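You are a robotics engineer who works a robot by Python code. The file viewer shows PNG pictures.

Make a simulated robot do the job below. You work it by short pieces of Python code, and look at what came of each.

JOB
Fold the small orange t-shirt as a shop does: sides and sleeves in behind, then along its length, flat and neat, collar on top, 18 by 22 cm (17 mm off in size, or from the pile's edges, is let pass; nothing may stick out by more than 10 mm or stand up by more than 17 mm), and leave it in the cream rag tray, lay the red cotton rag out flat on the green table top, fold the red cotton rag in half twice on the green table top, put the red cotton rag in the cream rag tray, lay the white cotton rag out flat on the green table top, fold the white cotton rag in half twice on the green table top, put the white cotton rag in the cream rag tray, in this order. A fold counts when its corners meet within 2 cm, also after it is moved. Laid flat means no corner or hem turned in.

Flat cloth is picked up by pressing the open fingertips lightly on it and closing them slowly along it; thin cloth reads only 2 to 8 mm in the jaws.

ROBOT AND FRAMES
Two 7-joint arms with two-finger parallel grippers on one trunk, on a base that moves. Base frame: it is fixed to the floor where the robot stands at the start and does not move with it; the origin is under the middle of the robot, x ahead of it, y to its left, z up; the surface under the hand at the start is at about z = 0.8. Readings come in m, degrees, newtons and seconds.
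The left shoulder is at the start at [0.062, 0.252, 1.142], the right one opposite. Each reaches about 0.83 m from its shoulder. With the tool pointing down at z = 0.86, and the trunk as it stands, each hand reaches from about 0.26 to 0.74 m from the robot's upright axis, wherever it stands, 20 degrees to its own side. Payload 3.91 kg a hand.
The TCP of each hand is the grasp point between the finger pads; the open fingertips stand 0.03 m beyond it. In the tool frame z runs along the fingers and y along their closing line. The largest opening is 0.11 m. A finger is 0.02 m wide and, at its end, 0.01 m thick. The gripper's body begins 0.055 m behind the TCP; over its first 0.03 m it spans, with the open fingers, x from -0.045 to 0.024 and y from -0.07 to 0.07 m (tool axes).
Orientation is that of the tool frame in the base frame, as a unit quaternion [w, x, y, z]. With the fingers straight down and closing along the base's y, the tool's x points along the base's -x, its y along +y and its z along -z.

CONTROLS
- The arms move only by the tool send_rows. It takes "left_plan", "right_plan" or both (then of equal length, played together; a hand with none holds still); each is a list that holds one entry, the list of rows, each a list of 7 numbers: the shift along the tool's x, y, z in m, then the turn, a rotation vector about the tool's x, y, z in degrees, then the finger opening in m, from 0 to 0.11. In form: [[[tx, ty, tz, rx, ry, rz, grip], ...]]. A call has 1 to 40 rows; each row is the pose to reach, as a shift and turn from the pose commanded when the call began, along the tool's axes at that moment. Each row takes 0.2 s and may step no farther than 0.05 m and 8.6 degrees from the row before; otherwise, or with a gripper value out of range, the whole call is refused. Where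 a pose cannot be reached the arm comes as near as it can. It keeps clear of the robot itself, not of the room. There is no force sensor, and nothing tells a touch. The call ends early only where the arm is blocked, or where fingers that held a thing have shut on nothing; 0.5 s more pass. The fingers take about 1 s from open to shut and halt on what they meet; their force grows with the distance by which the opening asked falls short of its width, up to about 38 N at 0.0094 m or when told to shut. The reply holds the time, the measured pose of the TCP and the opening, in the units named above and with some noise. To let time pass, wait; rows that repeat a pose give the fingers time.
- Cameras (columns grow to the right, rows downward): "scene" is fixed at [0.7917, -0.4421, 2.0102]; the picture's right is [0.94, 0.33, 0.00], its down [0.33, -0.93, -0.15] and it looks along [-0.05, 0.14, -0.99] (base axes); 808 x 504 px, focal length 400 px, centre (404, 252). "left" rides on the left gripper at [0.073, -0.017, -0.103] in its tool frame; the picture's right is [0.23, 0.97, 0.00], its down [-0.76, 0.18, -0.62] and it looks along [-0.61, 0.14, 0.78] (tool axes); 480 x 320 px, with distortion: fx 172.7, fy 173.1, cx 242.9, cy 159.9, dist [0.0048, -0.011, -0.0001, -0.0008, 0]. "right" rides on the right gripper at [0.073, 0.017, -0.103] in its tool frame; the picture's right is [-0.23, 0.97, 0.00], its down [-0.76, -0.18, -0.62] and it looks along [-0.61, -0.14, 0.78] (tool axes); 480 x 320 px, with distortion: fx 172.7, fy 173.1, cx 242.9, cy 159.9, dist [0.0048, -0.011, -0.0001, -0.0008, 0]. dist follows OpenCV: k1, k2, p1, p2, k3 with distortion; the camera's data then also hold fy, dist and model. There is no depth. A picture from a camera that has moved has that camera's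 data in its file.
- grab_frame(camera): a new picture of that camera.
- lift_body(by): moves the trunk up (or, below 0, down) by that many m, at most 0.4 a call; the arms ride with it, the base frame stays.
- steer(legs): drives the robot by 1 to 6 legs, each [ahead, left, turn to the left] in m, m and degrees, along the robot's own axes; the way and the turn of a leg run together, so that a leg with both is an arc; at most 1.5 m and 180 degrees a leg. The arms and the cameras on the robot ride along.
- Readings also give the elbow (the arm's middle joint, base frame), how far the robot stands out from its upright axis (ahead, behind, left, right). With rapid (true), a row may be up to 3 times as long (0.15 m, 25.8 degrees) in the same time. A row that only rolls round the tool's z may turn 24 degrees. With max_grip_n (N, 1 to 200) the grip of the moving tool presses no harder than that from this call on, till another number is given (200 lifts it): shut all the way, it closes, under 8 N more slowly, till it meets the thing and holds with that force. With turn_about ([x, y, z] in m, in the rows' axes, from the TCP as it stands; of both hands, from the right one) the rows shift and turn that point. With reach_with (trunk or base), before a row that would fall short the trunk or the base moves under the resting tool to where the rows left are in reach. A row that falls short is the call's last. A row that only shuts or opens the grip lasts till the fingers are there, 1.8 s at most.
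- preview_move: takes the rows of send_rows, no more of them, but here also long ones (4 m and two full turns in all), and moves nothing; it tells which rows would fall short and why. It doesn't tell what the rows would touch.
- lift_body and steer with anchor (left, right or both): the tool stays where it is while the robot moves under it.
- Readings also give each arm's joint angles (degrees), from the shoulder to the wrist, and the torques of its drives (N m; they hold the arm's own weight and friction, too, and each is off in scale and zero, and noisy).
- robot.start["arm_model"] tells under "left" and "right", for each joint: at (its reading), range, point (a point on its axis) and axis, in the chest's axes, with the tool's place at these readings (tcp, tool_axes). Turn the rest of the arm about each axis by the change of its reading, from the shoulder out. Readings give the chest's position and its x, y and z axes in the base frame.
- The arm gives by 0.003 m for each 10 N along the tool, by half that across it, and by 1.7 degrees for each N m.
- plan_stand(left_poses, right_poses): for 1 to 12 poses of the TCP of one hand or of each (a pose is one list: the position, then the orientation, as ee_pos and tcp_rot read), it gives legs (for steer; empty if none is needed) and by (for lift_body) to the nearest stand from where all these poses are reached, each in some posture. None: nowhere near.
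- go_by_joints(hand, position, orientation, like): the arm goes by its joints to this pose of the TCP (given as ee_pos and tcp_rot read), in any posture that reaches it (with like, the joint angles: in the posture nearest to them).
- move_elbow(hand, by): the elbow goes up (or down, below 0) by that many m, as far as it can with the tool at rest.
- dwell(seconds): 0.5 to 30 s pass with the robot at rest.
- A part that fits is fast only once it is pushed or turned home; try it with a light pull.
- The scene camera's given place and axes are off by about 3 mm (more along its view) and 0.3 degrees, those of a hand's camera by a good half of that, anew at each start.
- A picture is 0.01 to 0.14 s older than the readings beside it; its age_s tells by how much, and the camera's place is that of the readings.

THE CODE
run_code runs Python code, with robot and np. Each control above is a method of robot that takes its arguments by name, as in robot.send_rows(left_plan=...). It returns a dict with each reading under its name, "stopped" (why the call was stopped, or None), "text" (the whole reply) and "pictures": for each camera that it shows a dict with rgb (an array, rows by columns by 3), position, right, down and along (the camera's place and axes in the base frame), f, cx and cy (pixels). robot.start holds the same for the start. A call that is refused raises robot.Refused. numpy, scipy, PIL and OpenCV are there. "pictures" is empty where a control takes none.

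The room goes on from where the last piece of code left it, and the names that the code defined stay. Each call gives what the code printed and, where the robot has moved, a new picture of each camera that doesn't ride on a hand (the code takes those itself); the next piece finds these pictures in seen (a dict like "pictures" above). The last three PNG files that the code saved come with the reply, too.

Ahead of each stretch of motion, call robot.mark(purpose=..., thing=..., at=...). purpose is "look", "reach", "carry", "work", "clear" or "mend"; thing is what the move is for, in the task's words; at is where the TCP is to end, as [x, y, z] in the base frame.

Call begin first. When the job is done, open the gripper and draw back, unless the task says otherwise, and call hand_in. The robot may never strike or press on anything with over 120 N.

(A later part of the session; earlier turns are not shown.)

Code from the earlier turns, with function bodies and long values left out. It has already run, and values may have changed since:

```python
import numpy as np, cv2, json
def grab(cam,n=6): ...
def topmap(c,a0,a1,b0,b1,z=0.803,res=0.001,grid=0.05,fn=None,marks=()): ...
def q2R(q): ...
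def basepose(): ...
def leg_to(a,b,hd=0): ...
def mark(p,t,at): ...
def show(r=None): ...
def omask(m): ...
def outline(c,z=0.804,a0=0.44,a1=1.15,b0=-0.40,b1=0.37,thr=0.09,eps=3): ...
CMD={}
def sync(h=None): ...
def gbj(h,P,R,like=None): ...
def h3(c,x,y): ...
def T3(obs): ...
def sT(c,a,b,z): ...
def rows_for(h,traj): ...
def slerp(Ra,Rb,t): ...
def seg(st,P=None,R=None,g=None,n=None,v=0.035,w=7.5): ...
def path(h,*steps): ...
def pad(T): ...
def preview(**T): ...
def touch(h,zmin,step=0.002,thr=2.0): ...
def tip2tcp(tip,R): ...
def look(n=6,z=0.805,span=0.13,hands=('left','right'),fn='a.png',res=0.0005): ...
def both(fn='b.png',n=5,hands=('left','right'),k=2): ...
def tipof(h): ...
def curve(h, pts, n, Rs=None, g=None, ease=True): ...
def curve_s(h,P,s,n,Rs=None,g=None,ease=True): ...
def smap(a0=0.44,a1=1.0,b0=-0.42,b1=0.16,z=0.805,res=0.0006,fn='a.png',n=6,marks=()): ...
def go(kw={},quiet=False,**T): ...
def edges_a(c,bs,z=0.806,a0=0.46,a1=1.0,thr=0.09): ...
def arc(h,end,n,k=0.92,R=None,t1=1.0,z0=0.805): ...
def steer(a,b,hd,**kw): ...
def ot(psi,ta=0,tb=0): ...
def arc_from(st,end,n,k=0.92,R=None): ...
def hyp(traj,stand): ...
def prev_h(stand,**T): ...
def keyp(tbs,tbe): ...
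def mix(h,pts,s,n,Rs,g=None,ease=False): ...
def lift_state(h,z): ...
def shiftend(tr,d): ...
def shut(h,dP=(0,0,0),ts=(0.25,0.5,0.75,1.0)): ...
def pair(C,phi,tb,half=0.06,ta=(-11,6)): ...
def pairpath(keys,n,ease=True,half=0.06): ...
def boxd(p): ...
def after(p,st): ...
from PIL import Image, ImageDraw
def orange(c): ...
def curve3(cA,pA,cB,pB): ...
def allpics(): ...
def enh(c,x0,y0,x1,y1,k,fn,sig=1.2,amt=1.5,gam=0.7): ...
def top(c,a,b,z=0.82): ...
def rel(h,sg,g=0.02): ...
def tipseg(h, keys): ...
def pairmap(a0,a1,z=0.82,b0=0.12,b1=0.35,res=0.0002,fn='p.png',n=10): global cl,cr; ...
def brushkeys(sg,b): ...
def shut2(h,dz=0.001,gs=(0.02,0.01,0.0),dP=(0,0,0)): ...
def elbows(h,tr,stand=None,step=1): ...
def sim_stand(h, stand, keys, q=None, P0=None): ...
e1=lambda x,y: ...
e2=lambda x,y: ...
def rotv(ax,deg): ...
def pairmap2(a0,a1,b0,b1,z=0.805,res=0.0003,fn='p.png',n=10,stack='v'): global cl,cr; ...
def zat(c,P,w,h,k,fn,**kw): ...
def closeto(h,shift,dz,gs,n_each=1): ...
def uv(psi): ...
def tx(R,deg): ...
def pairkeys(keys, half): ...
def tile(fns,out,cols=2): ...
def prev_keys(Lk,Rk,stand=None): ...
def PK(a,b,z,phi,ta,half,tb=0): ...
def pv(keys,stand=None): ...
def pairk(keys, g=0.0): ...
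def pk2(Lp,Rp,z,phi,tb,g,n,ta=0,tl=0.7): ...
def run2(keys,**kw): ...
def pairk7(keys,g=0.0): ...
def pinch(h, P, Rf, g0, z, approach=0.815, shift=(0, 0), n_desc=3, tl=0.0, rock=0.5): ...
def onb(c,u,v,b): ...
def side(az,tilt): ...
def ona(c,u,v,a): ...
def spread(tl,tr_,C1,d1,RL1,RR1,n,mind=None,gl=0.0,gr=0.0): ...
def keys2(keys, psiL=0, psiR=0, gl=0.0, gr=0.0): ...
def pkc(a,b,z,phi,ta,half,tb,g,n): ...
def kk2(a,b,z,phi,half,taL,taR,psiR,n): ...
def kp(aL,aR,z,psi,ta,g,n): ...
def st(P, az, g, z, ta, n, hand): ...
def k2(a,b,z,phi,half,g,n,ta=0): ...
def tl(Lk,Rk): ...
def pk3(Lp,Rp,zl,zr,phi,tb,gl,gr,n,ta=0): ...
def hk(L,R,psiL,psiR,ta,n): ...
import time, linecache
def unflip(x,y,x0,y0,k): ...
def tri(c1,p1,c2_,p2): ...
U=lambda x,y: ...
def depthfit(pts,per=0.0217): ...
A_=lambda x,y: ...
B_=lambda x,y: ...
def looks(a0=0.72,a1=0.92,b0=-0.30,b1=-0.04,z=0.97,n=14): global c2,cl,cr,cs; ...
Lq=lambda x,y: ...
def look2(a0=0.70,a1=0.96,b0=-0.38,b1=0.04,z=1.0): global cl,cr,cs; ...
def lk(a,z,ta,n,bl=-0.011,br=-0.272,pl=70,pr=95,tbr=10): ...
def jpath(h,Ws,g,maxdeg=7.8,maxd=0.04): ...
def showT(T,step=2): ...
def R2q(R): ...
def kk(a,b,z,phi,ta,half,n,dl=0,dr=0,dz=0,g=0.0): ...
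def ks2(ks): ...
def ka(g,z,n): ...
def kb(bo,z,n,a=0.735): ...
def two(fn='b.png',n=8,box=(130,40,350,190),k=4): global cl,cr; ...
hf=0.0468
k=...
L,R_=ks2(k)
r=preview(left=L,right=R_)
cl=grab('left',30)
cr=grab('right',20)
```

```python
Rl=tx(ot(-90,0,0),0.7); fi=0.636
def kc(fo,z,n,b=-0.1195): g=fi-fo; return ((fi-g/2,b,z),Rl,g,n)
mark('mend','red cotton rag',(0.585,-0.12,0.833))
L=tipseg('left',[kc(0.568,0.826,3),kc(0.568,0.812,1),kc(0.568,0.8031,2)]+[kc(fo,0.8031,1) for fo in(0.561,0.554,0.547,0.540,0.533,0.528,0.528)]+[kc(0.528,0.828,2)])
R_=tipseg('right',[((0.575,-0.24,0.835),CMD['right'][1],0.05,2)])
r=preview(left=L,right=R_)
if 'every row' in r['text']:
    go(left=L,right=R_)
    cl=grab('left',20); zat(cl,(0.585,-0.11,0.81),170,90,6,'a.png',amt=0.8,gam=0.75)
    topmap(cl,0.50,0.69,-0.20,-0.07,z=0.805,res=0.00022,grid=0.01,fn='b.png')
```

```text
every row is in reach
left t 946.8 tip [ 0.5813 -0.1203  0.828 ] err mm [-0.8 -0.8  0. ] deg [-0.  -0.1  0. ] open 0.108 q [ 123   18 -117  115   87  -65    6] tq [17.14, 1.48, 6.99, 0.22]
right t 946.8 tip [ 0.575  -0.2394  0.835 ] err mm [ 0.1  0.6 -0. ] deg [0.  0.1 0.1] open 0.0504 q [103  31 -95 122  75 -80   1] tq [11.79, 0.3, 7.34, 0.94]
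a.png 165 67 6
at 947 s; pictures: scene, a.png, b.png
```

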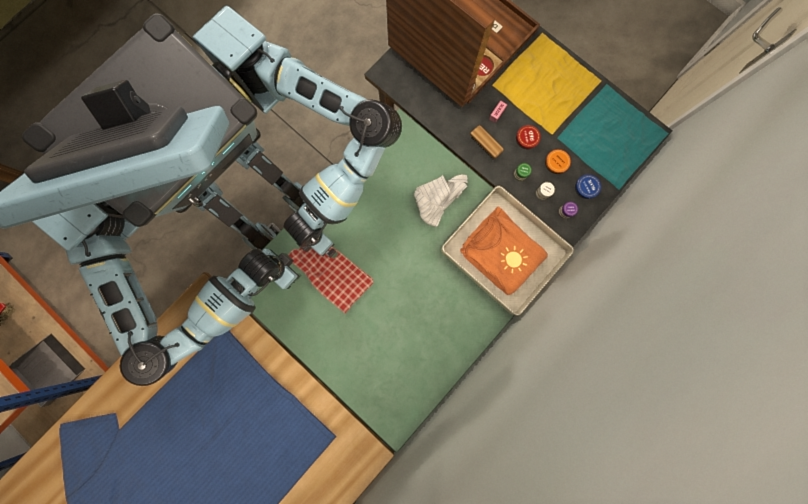

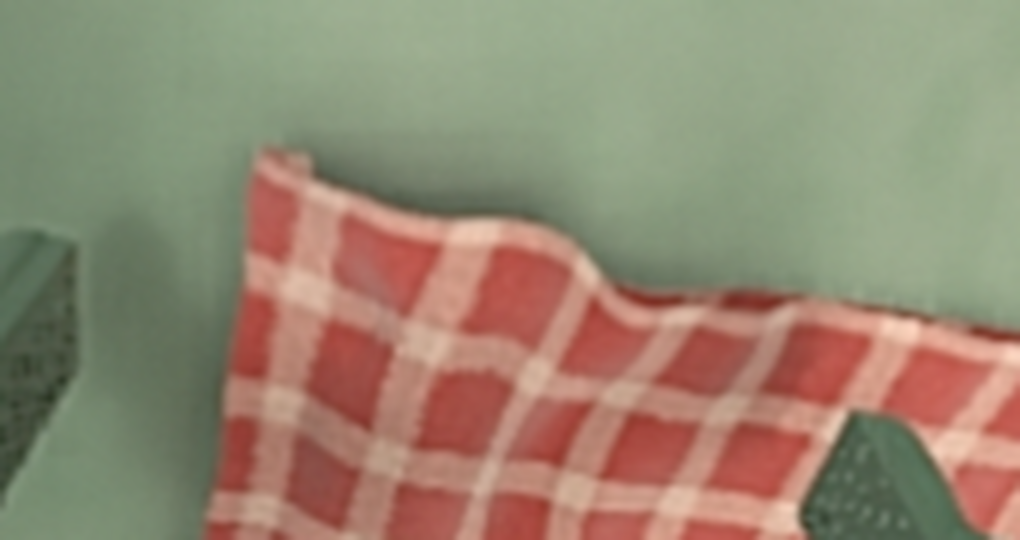

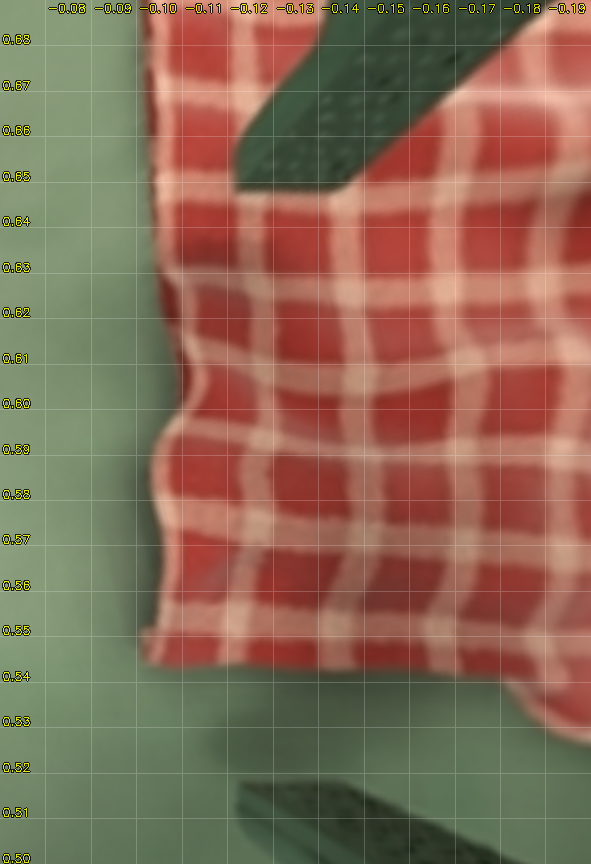

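```python
fi=0.609
def kd(g,z,n,gg=None): return pk2((fi-g/2,-0.1205),(fi-g/2,-0.2085),z,0,7,g if gg is None else gg,n)
mark('reach','red cotton rag',(0.60,-0.165,0.833))
k=[kd(0.042,0.826,4),kd(0.042,0.812,1),kd(0.042,0.8029,2)]+[kd(g,0.8029,1) for g in(0.036,0.030,0.024,0.018,0.012)]+[kd(0.005,0.8029,1,0.0),kd(0.004,0.8029,1,0.0),kd(0.004,0.8029,1,0.0)]
L,R_=ks2(k); r=preview(left=L,right=R_)
if 'every row' in r['text']:
    go(left=L,right=R_); two(box=(100,50,380,190),k=4)
    c=smap(0.60,0.81,-0.24,-0.07,z=0.805,res=0.0003,fn='a.png',n=12)
```

```text
every row is in reach
left t 950.7 tip [ 0.6075 -0.1215  0.8055] err mm [ 0.3 -1.   2.6] deg [-0.1 -0.4 -0.1] open 0.0048 q [ 120   22 -117  112   84  -58    0] tq [15.37, 1.14, 4.95, 1.12]
right t 950.7 tip [ 0.6065 -0.2077  0.8049] err mm [-0.5  0.9  2. ] deg [-0.2  0.   0.2] open 0.0024 q [100  25 -95 111  73 -77  -3] tq [11.68, 0.24, 6.11, 0.14]
at 951 s; pictures: scene, b.png, a.png
```

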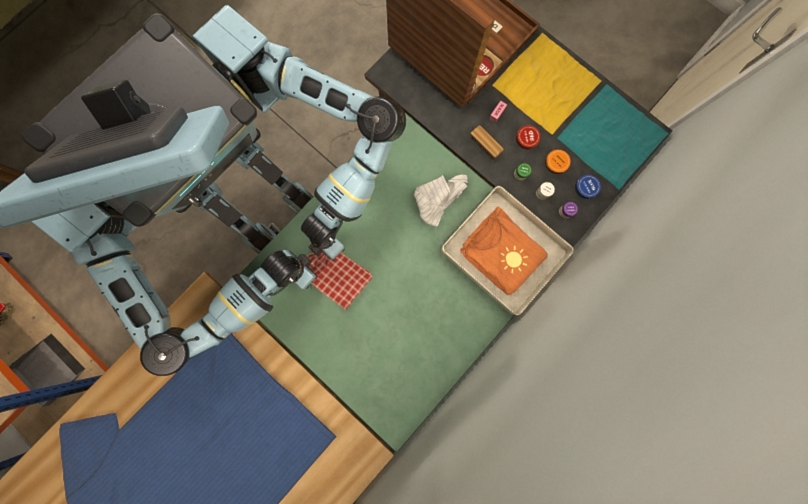

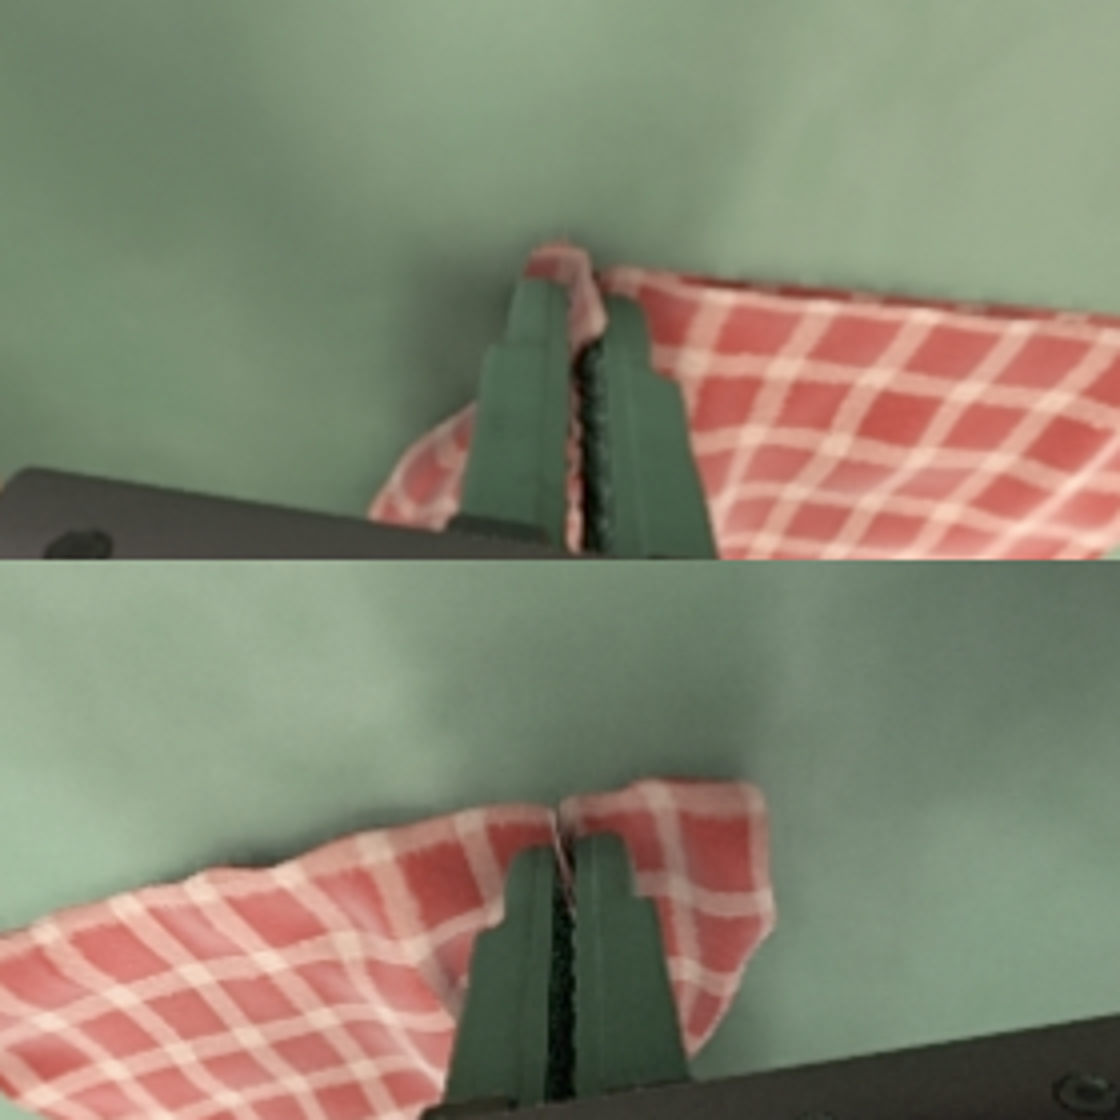

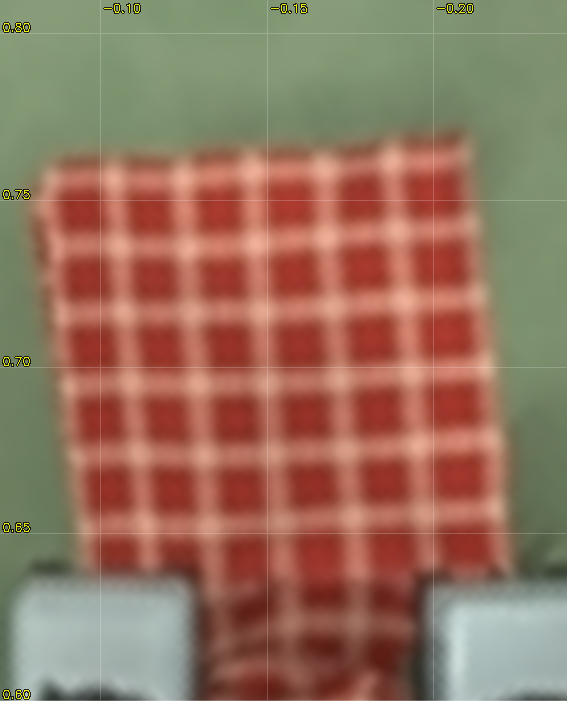

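```python
hf=0.044; hb=-0.1645
k=[pkc(0.612,hb,0.84,0,0,hf,7,0.0,2),pkc(0.635,hb,0.92,0,5,hf,7,0.0,3),pkc(0.625,hb,0.985,0,10,hf,7,0.0,3),pkc(0.60,hb,1.005,0,13,hf,7,0.0,3)]
L,R_=ks2(k); r=preview(left=L,right=R_)
if 'every row' in r['text']:
    mark('work','red cotton rag',(0.595,hb,1.035))
    go(left=L,right=R_); time.sleep(2.7)
    cl=grab('left',25); enh(cl,190,30,290,160,8,'a.png',amt=0.7,gam=0.6)
    cr=grab('right',10); enh(cr,190,30,290,160,8,'b.png',amt=0.7,gam=0.6)
```

```text
every row is in reach
left t 953.4 tip [ 0.6001 -0.1206  1.0048] err mm [-0.  -0.  -0.2] deg [-0.2 -0.1  0.3] open 0.005 q [ 143   27 -104  125   96  -70    6] tq [15.82, 1.02, 7.01, -2.4]
right t 953.4 tip [ 0.5999 -0.2085  1.0044] err mm [-0.1 -0.1 -0.6] deg [ 0.1  0.2 -0. ] open 0.0024 q [121  26 -82 125  86 -90   8] tq [12.79, -0.37, 7.54, -1.53]
at 955 s; pictures: scene, a.png, b.png
```

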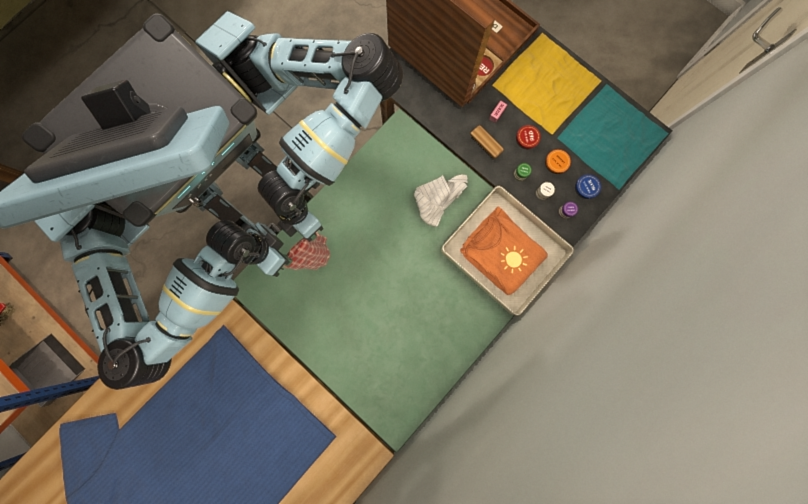

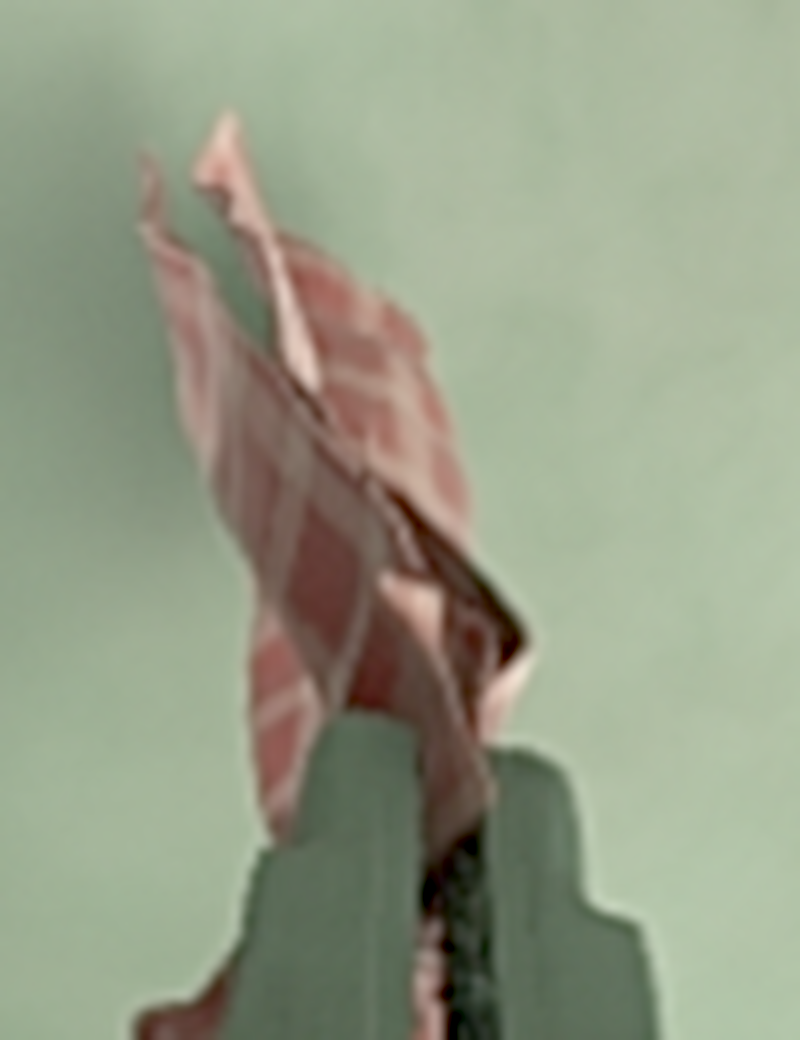

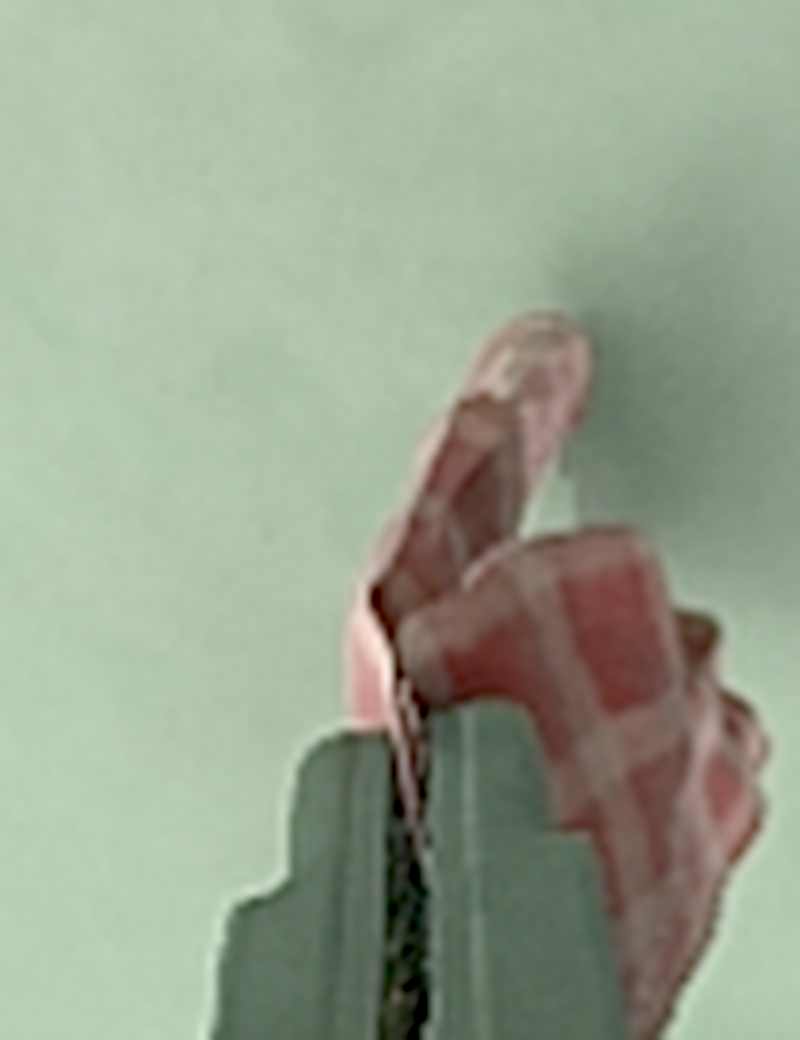

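```python
k=[pkc(0.605,hb,0.978,0,12,hf,7,0.0,1),pkc(0.64,hb,0.958,0,10,hf,7,0.0,1),pkc(0.685,hb,0.944,0,8,hf,7,0.0,2),pkc(0.725,hb,0.922,0,6,hf,7,0.0,2),pkc(0.755,hb,0.897,0,5,hf,7,0.0,2)]
L,R_=ks2(k); r=preview(left=L,right=R_)
if 'every row' in r['text']:
    go(left=L,right=R_)
    pairmap2(0.61,0.80,-0.26,-0.07,z=0.805,res=0.00033,stack='h',n=16)
    Image.fromarray(np.vstack([cl['rgb'][:170,90:390],cr['rgb'][:170,90:390]])).resize((900,1020),Image.BICUBIC).save('b.png')
```

```text
every row is in reach
left t 957.3 tip [ 0.7549 -0.1209  0.8968] err mm [-0.1 -0.4 -0.2] deg [-0.  -0.1 -0. ] open 0.005 q [ 125   19 -109   86   99  -67  -25] tq [21.15, 1.13, 7.91, -0.83]
right t 957.3 tip [ 0.7548 -0.209   0.8966] err mm [-0.3 -0.5 -0.4] deg [-0.1 -0.1 -0. ] open 0.0024 q [110  20 -88  86  83 -81 -24] tq [15.55, 0.8, 7.82, 0.1]
cams [ 0.7284 -0.033   1.0182] [ 0.7281 -0.2968  1.0175]
at 957 s; pictures: scene, p.png, b.png
```

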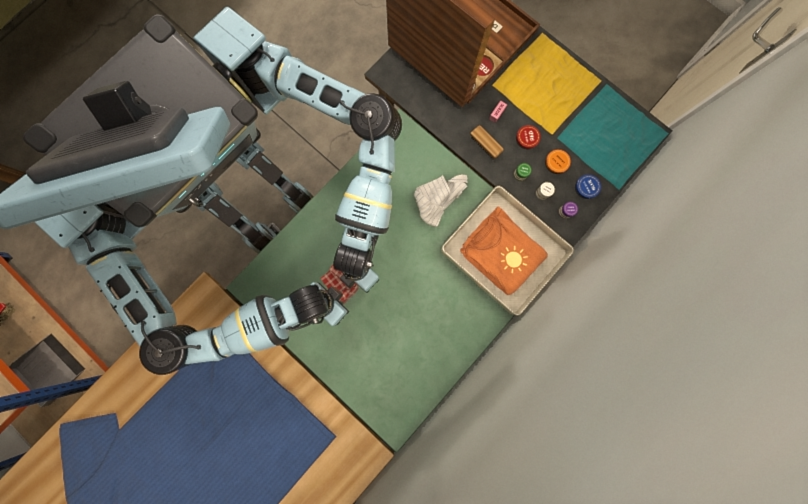

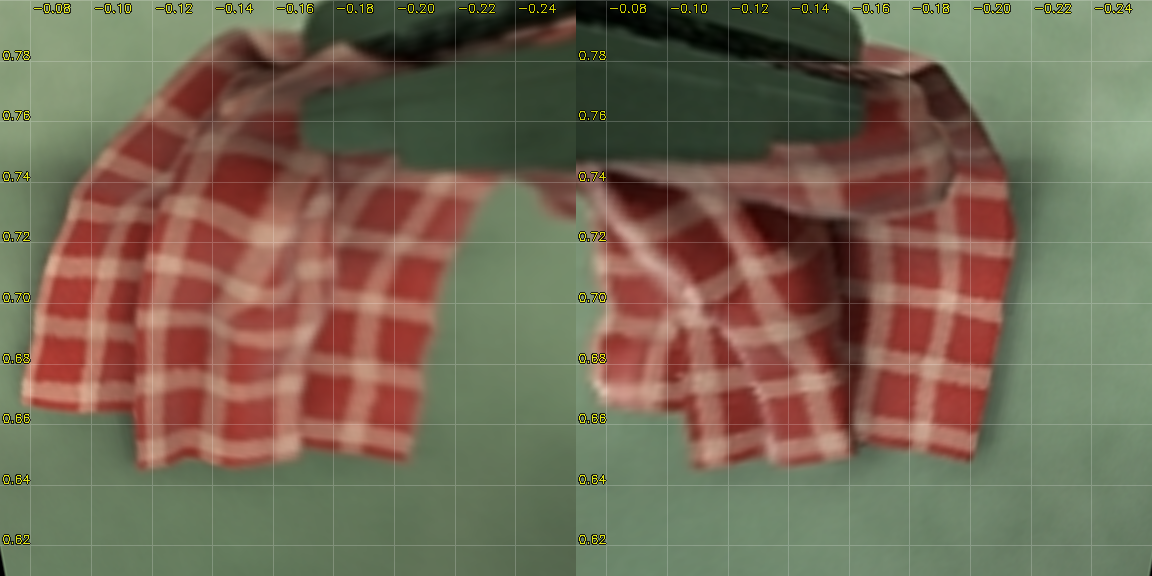

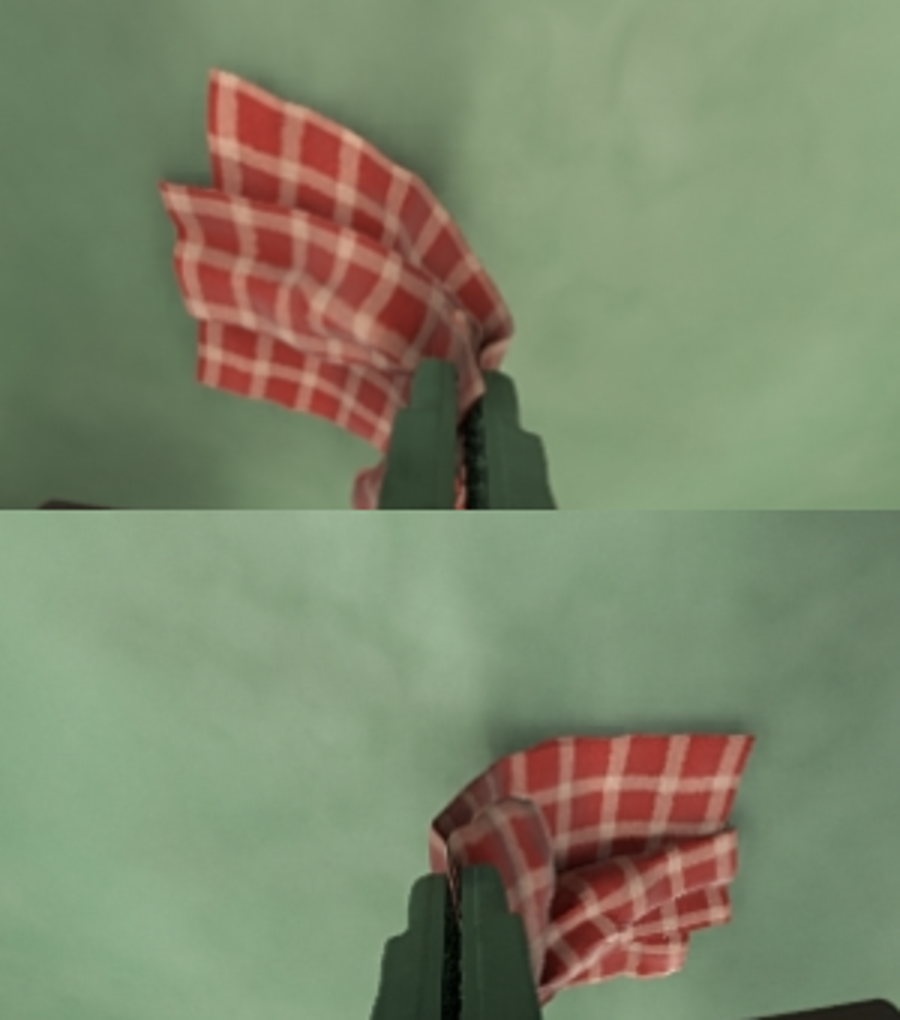

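```python
mark('mend','red cotton rag',(0.78,hb,1.03))
k=[pkc(0.74,hb,0.95,0,9,hf,7,0.0,2),pkc(0.75,hb,1.0,0,14,hf,7,0.0,2),pkc(0.765,hb,1.005,0,15,hf,7,0.0,2)]
L,R_=ks2(k); r=preview(left=L,right=R_)
if 'every row' in r['text']:
    go(left=L,right=R_); time.sleep(2.7)
    cl=grab('left',20); cr=grab('right',10); enh(cl,190,20,290,160,7,'l2.png',amt=0.7,gam=0.6); enh(cr,190,20,290,160,7,'r2.png',amt=0.7,gam=0.6); tile(['l2.png','r2.png'],'h.png')
    c=smap(0.68,0.84,-0.26,-0.06,z=0.90,res=0.00025,fn='a.png',n=10)
```

```text
every row is in reach
left t 959.1 tip [ 0.7647 -0.121   1.0049] err mm [-0.2 -0.5 -0.1] deg [-0.1  0.3  0.2] open 0.005 q [ 136   21 -106   92   98  -70  -21] tq [19.4, 1.22, 7.64, -2.53]
right t 959.1 tip [ 0.7645 -0.2084  1.0049] err mm [-0.4  0.1 -0.1] deg [-0.   0.2 -0. ] open 0.0024 q [120  21 -85  92  83 -85 -20] tq [15.11, 0.69, 7.71, -0.81]
at 961 s; pictures: scene, h.png, a.png
```

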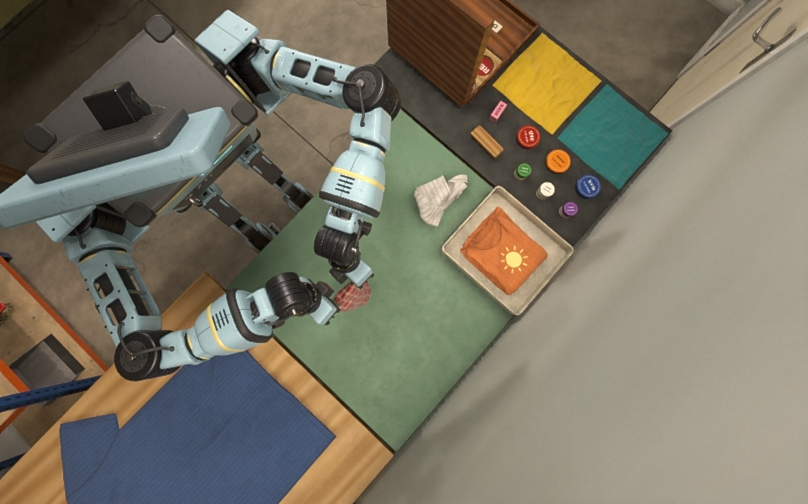

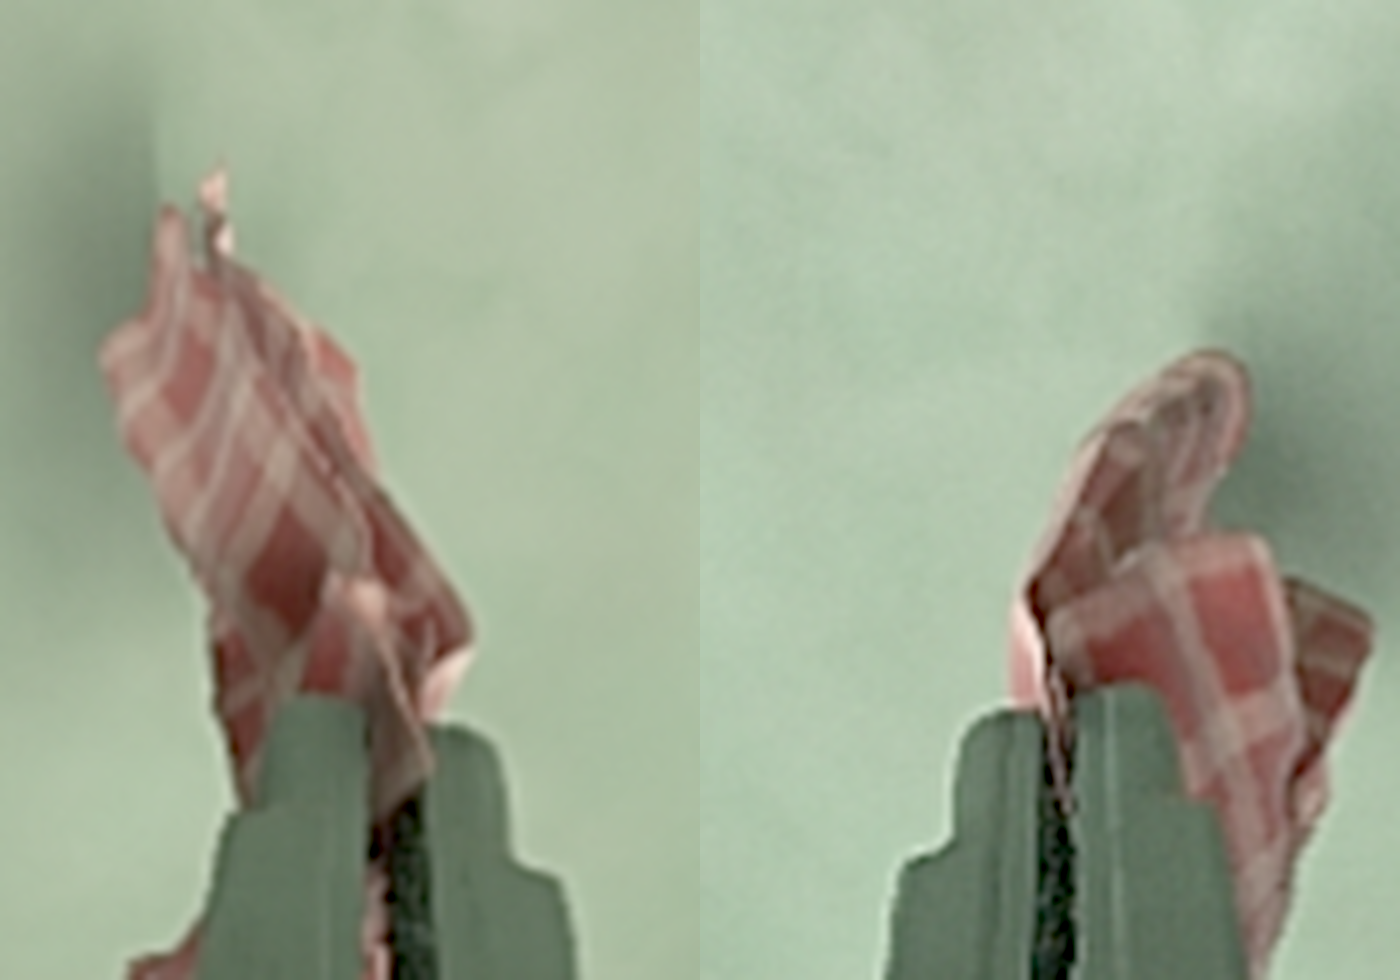

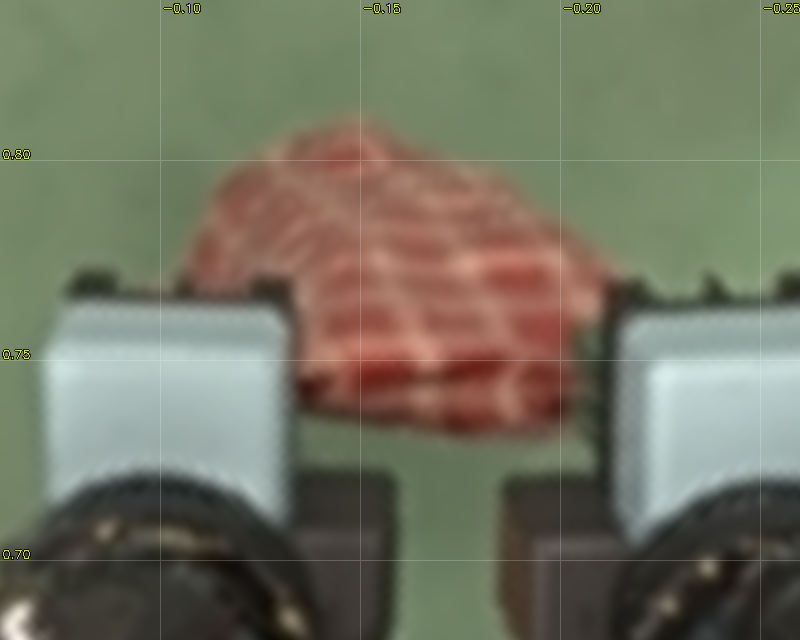

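```python
k=[pkc(0.765,hb,0.975,0,14,hf,7,0.0,2),pkc(0.735,hb,0.955,0,11,hf,7,0.0,1),pkc(0.70,hb,0.93,0,8,hf,7,0.0,2),pkc(0.66,hb,0.89,0,5,hf,7,0.0,2),pkc(0.625,hb,0.845,0,2,hf,7,0.0,2),pkc(0.60,hb,0.814,0,0,hf,7,0.0,2)]
L,R_=ks2(k); r=preview(left=L,right=R_)
if 'every row' in r['text']:
    go(left=L,right=R_)
    c=smap(0.58,0.81,-0.25,-0.06,z=0.805,res=0.00025,fn='a.png',n=14); two(box=(60,20,480,190),k=3)
```

```text
every row is in reach
left t 963.5 tip [ 0.5998 -0.1217  0.8139] err mm [-0.2 -1.1 -0.1] deg [-0.1  0.2 -0.1] open 0.005 q [ 121   22 -116  114   85  -58    1] tq [17.23, 1.05, 7.08, 0.5]
right t 963.5 tip [ 0.6003 -0.2082  0.8138] err mm [ 0.4  0.2 -0.2] deg [ 0.2  0.2 -0.2] open 0.0024 q [101  26 -95 113  74 -78  -2] tq [12.48, -0.11, 7.13, 1.2]
at 964 s; pictures: scene, a.png, b.png
```

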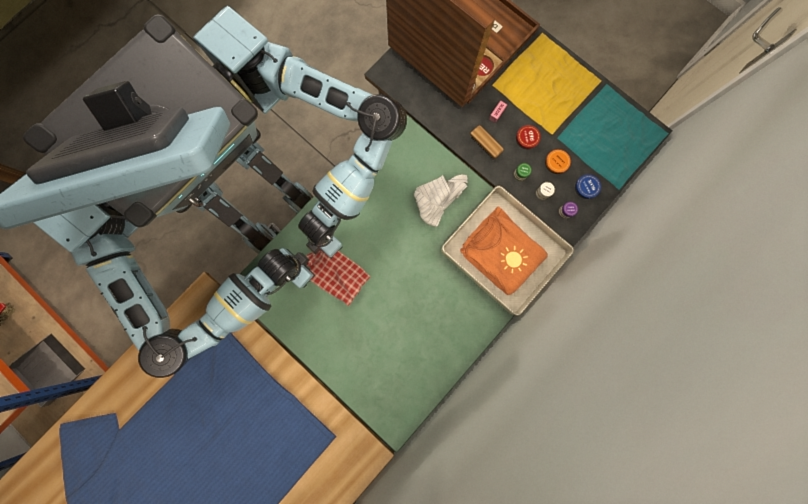

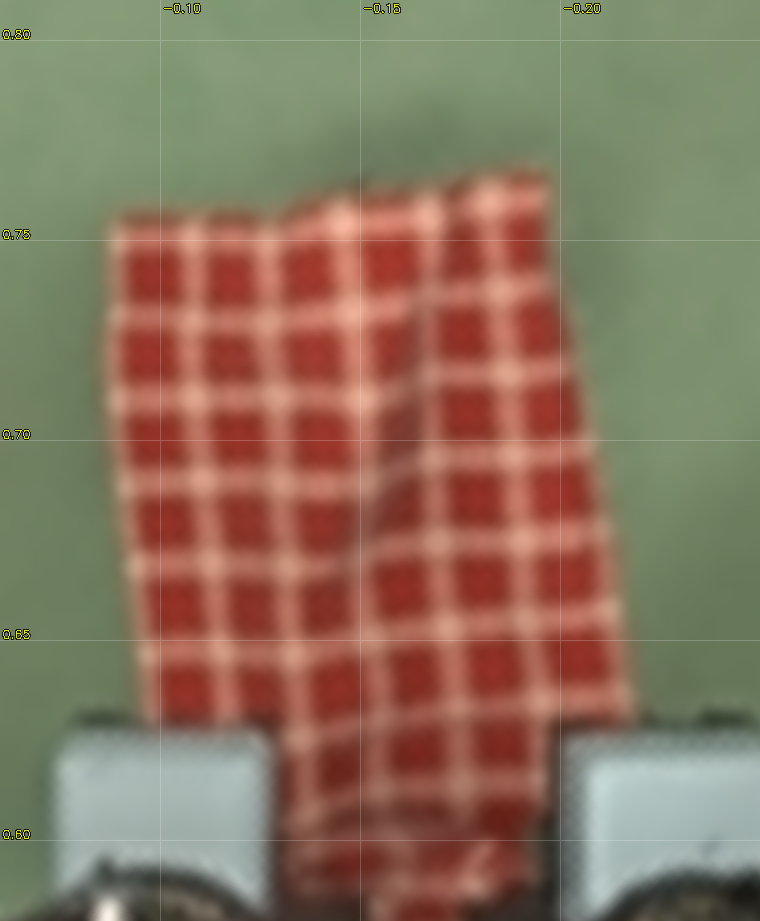

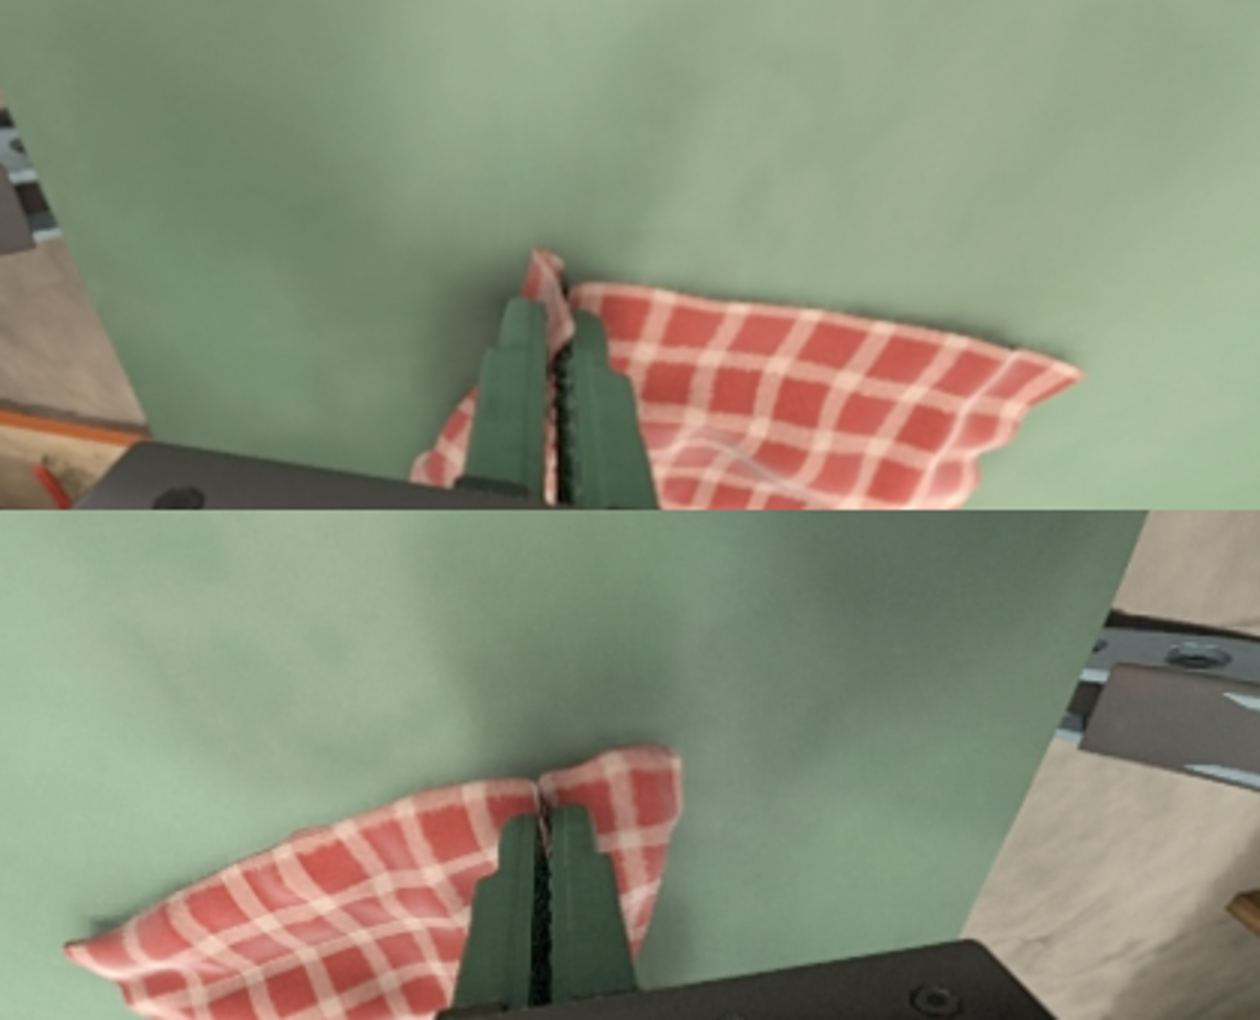

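```python
cl=grab('left',40); enh(cl,235,85,435,175,6,'a.png',amt=0.9,gam=0.65)
topmap(cl,0.59,0.78,-0.14,-0.07,z=0.805,res=0.0002,grid=0.01,fn='b.png')
```

```text
at 964 s; pictures: a.png, b.png
```

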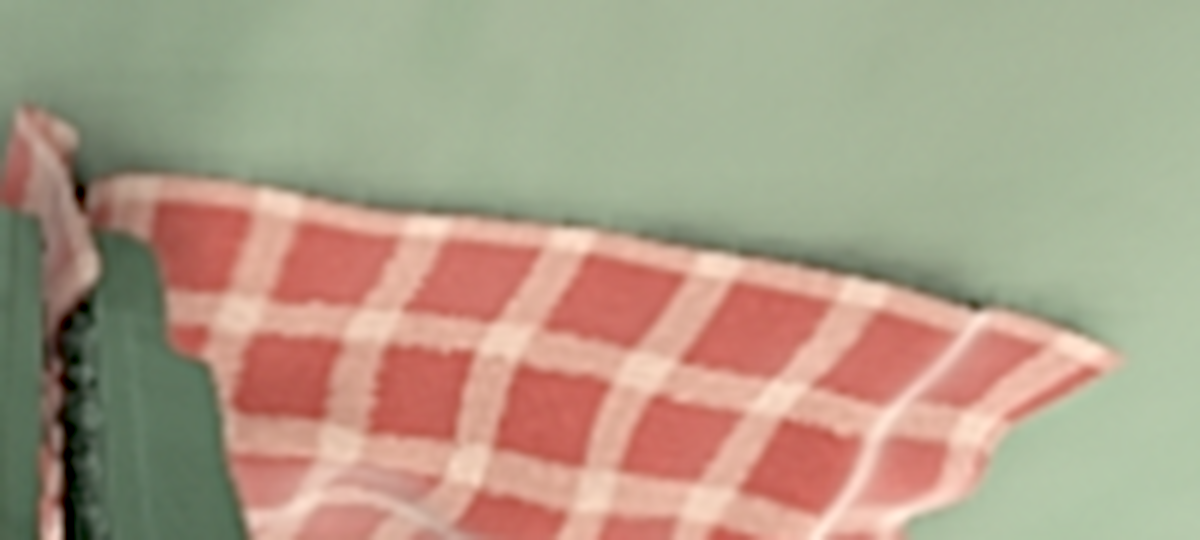

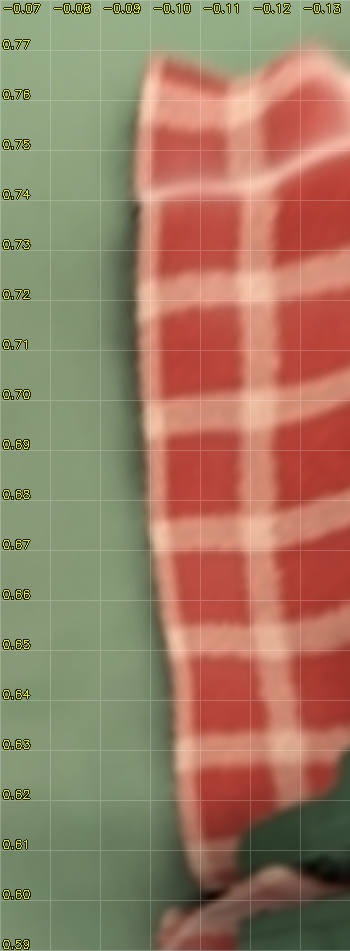

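```python
mark('clear','red cotton rag',(0.58,hb,0.86))
k=[pkc(0.599,hb,0.8036,0,0,hf,7,0.0,2)]+[pkc(0.600-g/2,hb,0.8036,0,0,hf,7,g,1) for g in(0.012,0.022,0.032,0.042,0.042)]+[pkc(0.579,hb,0.835,0,0,hf+0.006,7,0.042,2)]
L,R_=ks2(k); go(left=L,right=R_)
mark('mend','red cotton rag',(0.757,-0.128,0.86))
L=tipseg('left',[((0.60,-0.05,0.88),ot(-70,0,0),0.04,3),((0.68,0.04,0.88),ot(0,0,0),0.04,9)])
R_=tipseg('right',[((0.62,-0.215,0.87),ot(70,0,0),0.04,3),((0.755,-0.128,0.835),ot(2,0,0),0.04,9)])
r=preview(left=L,right=R_); print(elbows('left',L,step=6))
if 'every row' in r['text']:
    go(left=L,right=R_)
    pairmap2(0.66,0.80,-0.22,-0.07,z=0.805,res=0.00025,stack='h',n=14)
```

```text
left t 965.9 tip [ 0.5787 -0.1151  0.8348] err mm [-0.4 -0.5 -0.2] deg [-0.2 -0.1 -0.1] open 0.0422 q [ 123   24 -116  120   85  -60    5] tq [17.03, 1.65, 7.05, -0.04]
right t 965.9 tip [ 0.5788 -0.2144  0.8349] err mm [-0.2  0.  -0.1] deg [ 0.1 -0.  -0.1] open 0.0422 q [103  28 -94 119  75 -80   2] tq [12.74, 0.43, 7.31, 0.83]
every row is in reach
[([0.57, 0.21, 1.19], 0, [127, 26, -115, 121, 88, -63, 9]), ([0.54, 0.26, 1.21], 0, [133, 36, -117, 117, 94, -69, 37]), ([0.52, 0.28, 1.21], 0, [133, 41, -120, 109, 97, -69, 63])]
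left t 968.8 tip [0.6795 0.0394 0.8797] err mm [-0.4 -0.5 -0.3] deg [-0.3  0.2  0.3] open 0.0394 q [ 132   41 -120  108   97  -68   63] tq [17.08, -0.81, 7.19, -1.03]
right t 968.8 tip [ 0.7548 -0.1286  0.834 ] err mm [-0.2 -0.5 -1. ] deg [-0.2  0.1 -0.2] open 0.0394 q [104  -1 -89  61  79 -86  60] tq [16.82, -2.44, 6.5, 0.43]
cams [0.6069 0.0225 1.0132] [ 0.6828 -0.1132  0.9668]
at 969 s; pictures: scene, p.png
```

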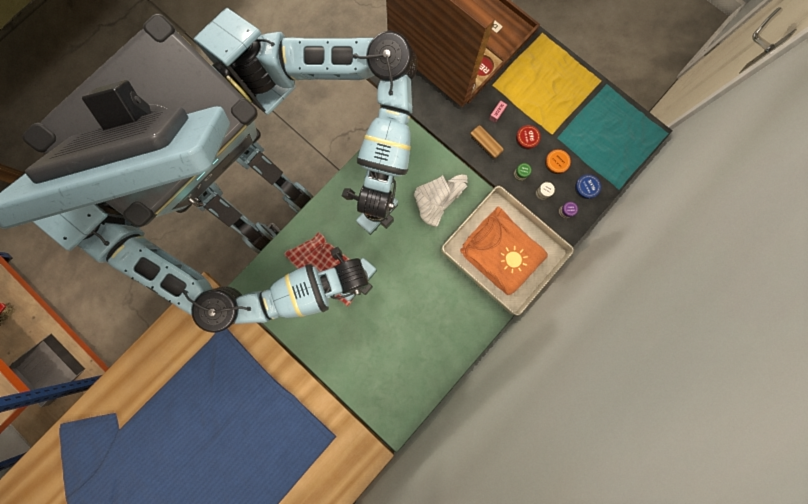

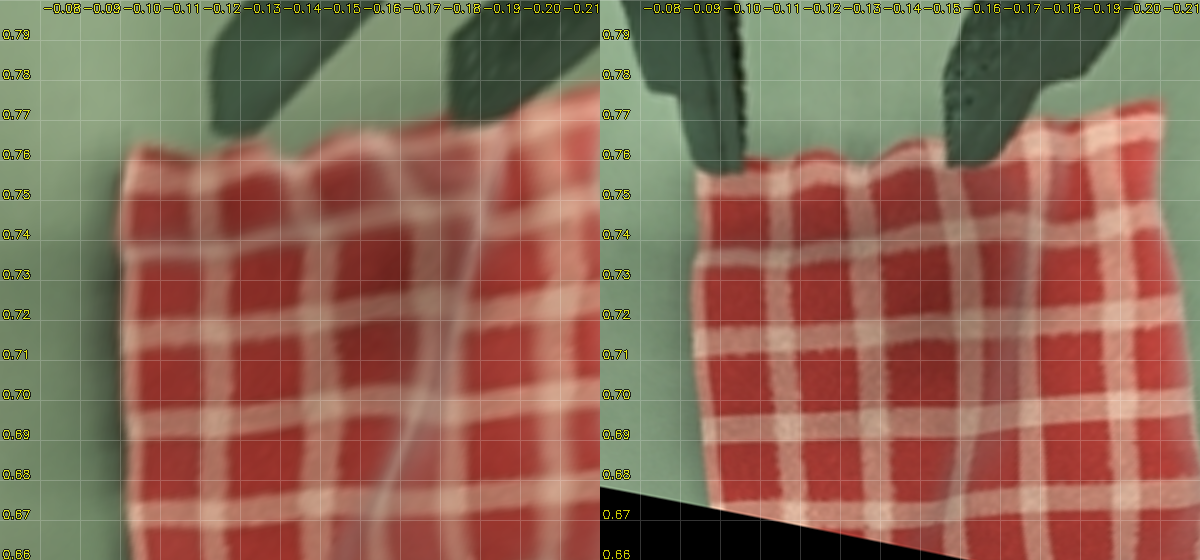

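```python
R_=pinch('right',(0.753,-0.121),ot(2,0,0),0.034,0.8022,approach=0.815,n_desc=2,rock=0.0,shift=(0,-0.008))
r=preview(right=R_)
if 'every row' in r['text']:
    go(right=R_)
    R_=tipseg('right',[((0.752,-0.138,0.84),ot(2,0,0),0.0,2),((0.745,-0.18,0.885),ot(2,0,10),0.0,3),((0.735,-0.235,0.895),ot(2,0,22),0.0,3)])
    go(right=R_)
    cl=grab('left',10); topmap(cl,0.52,0.82,-0.30,-0.05,z=0.805,res=0.00035,grid=0.02,fn='a.png')
    c=smap(0.50,0.82,-0.32,-0.04,z=0.805,res=0.0004,fn='c.png',n=8)
```

```text
every row is in reach
right t 971.2 tip [ 0.7534 -0.1288  0.8041] err mm [0.4 0.3 1.9] deg [-0.1 -0.  -0.2] open 0.0024 q [101  -2 -90  59  77 -84  60] tq [14.23, -1.62, 5.51, 0.33]
right t 973.3 tip [ 0.7351 -0.2351  0.8946] err mm [ 0.2 -0.1 -0.4] deg [-0.1  0.2 -0.1] open 0.0024 q [100  31 -77  92  88 -77  57] tq [15.23, -0.03, 7.76, 0.39]
at 974 s; pictures: scene, a.png, c.png
```

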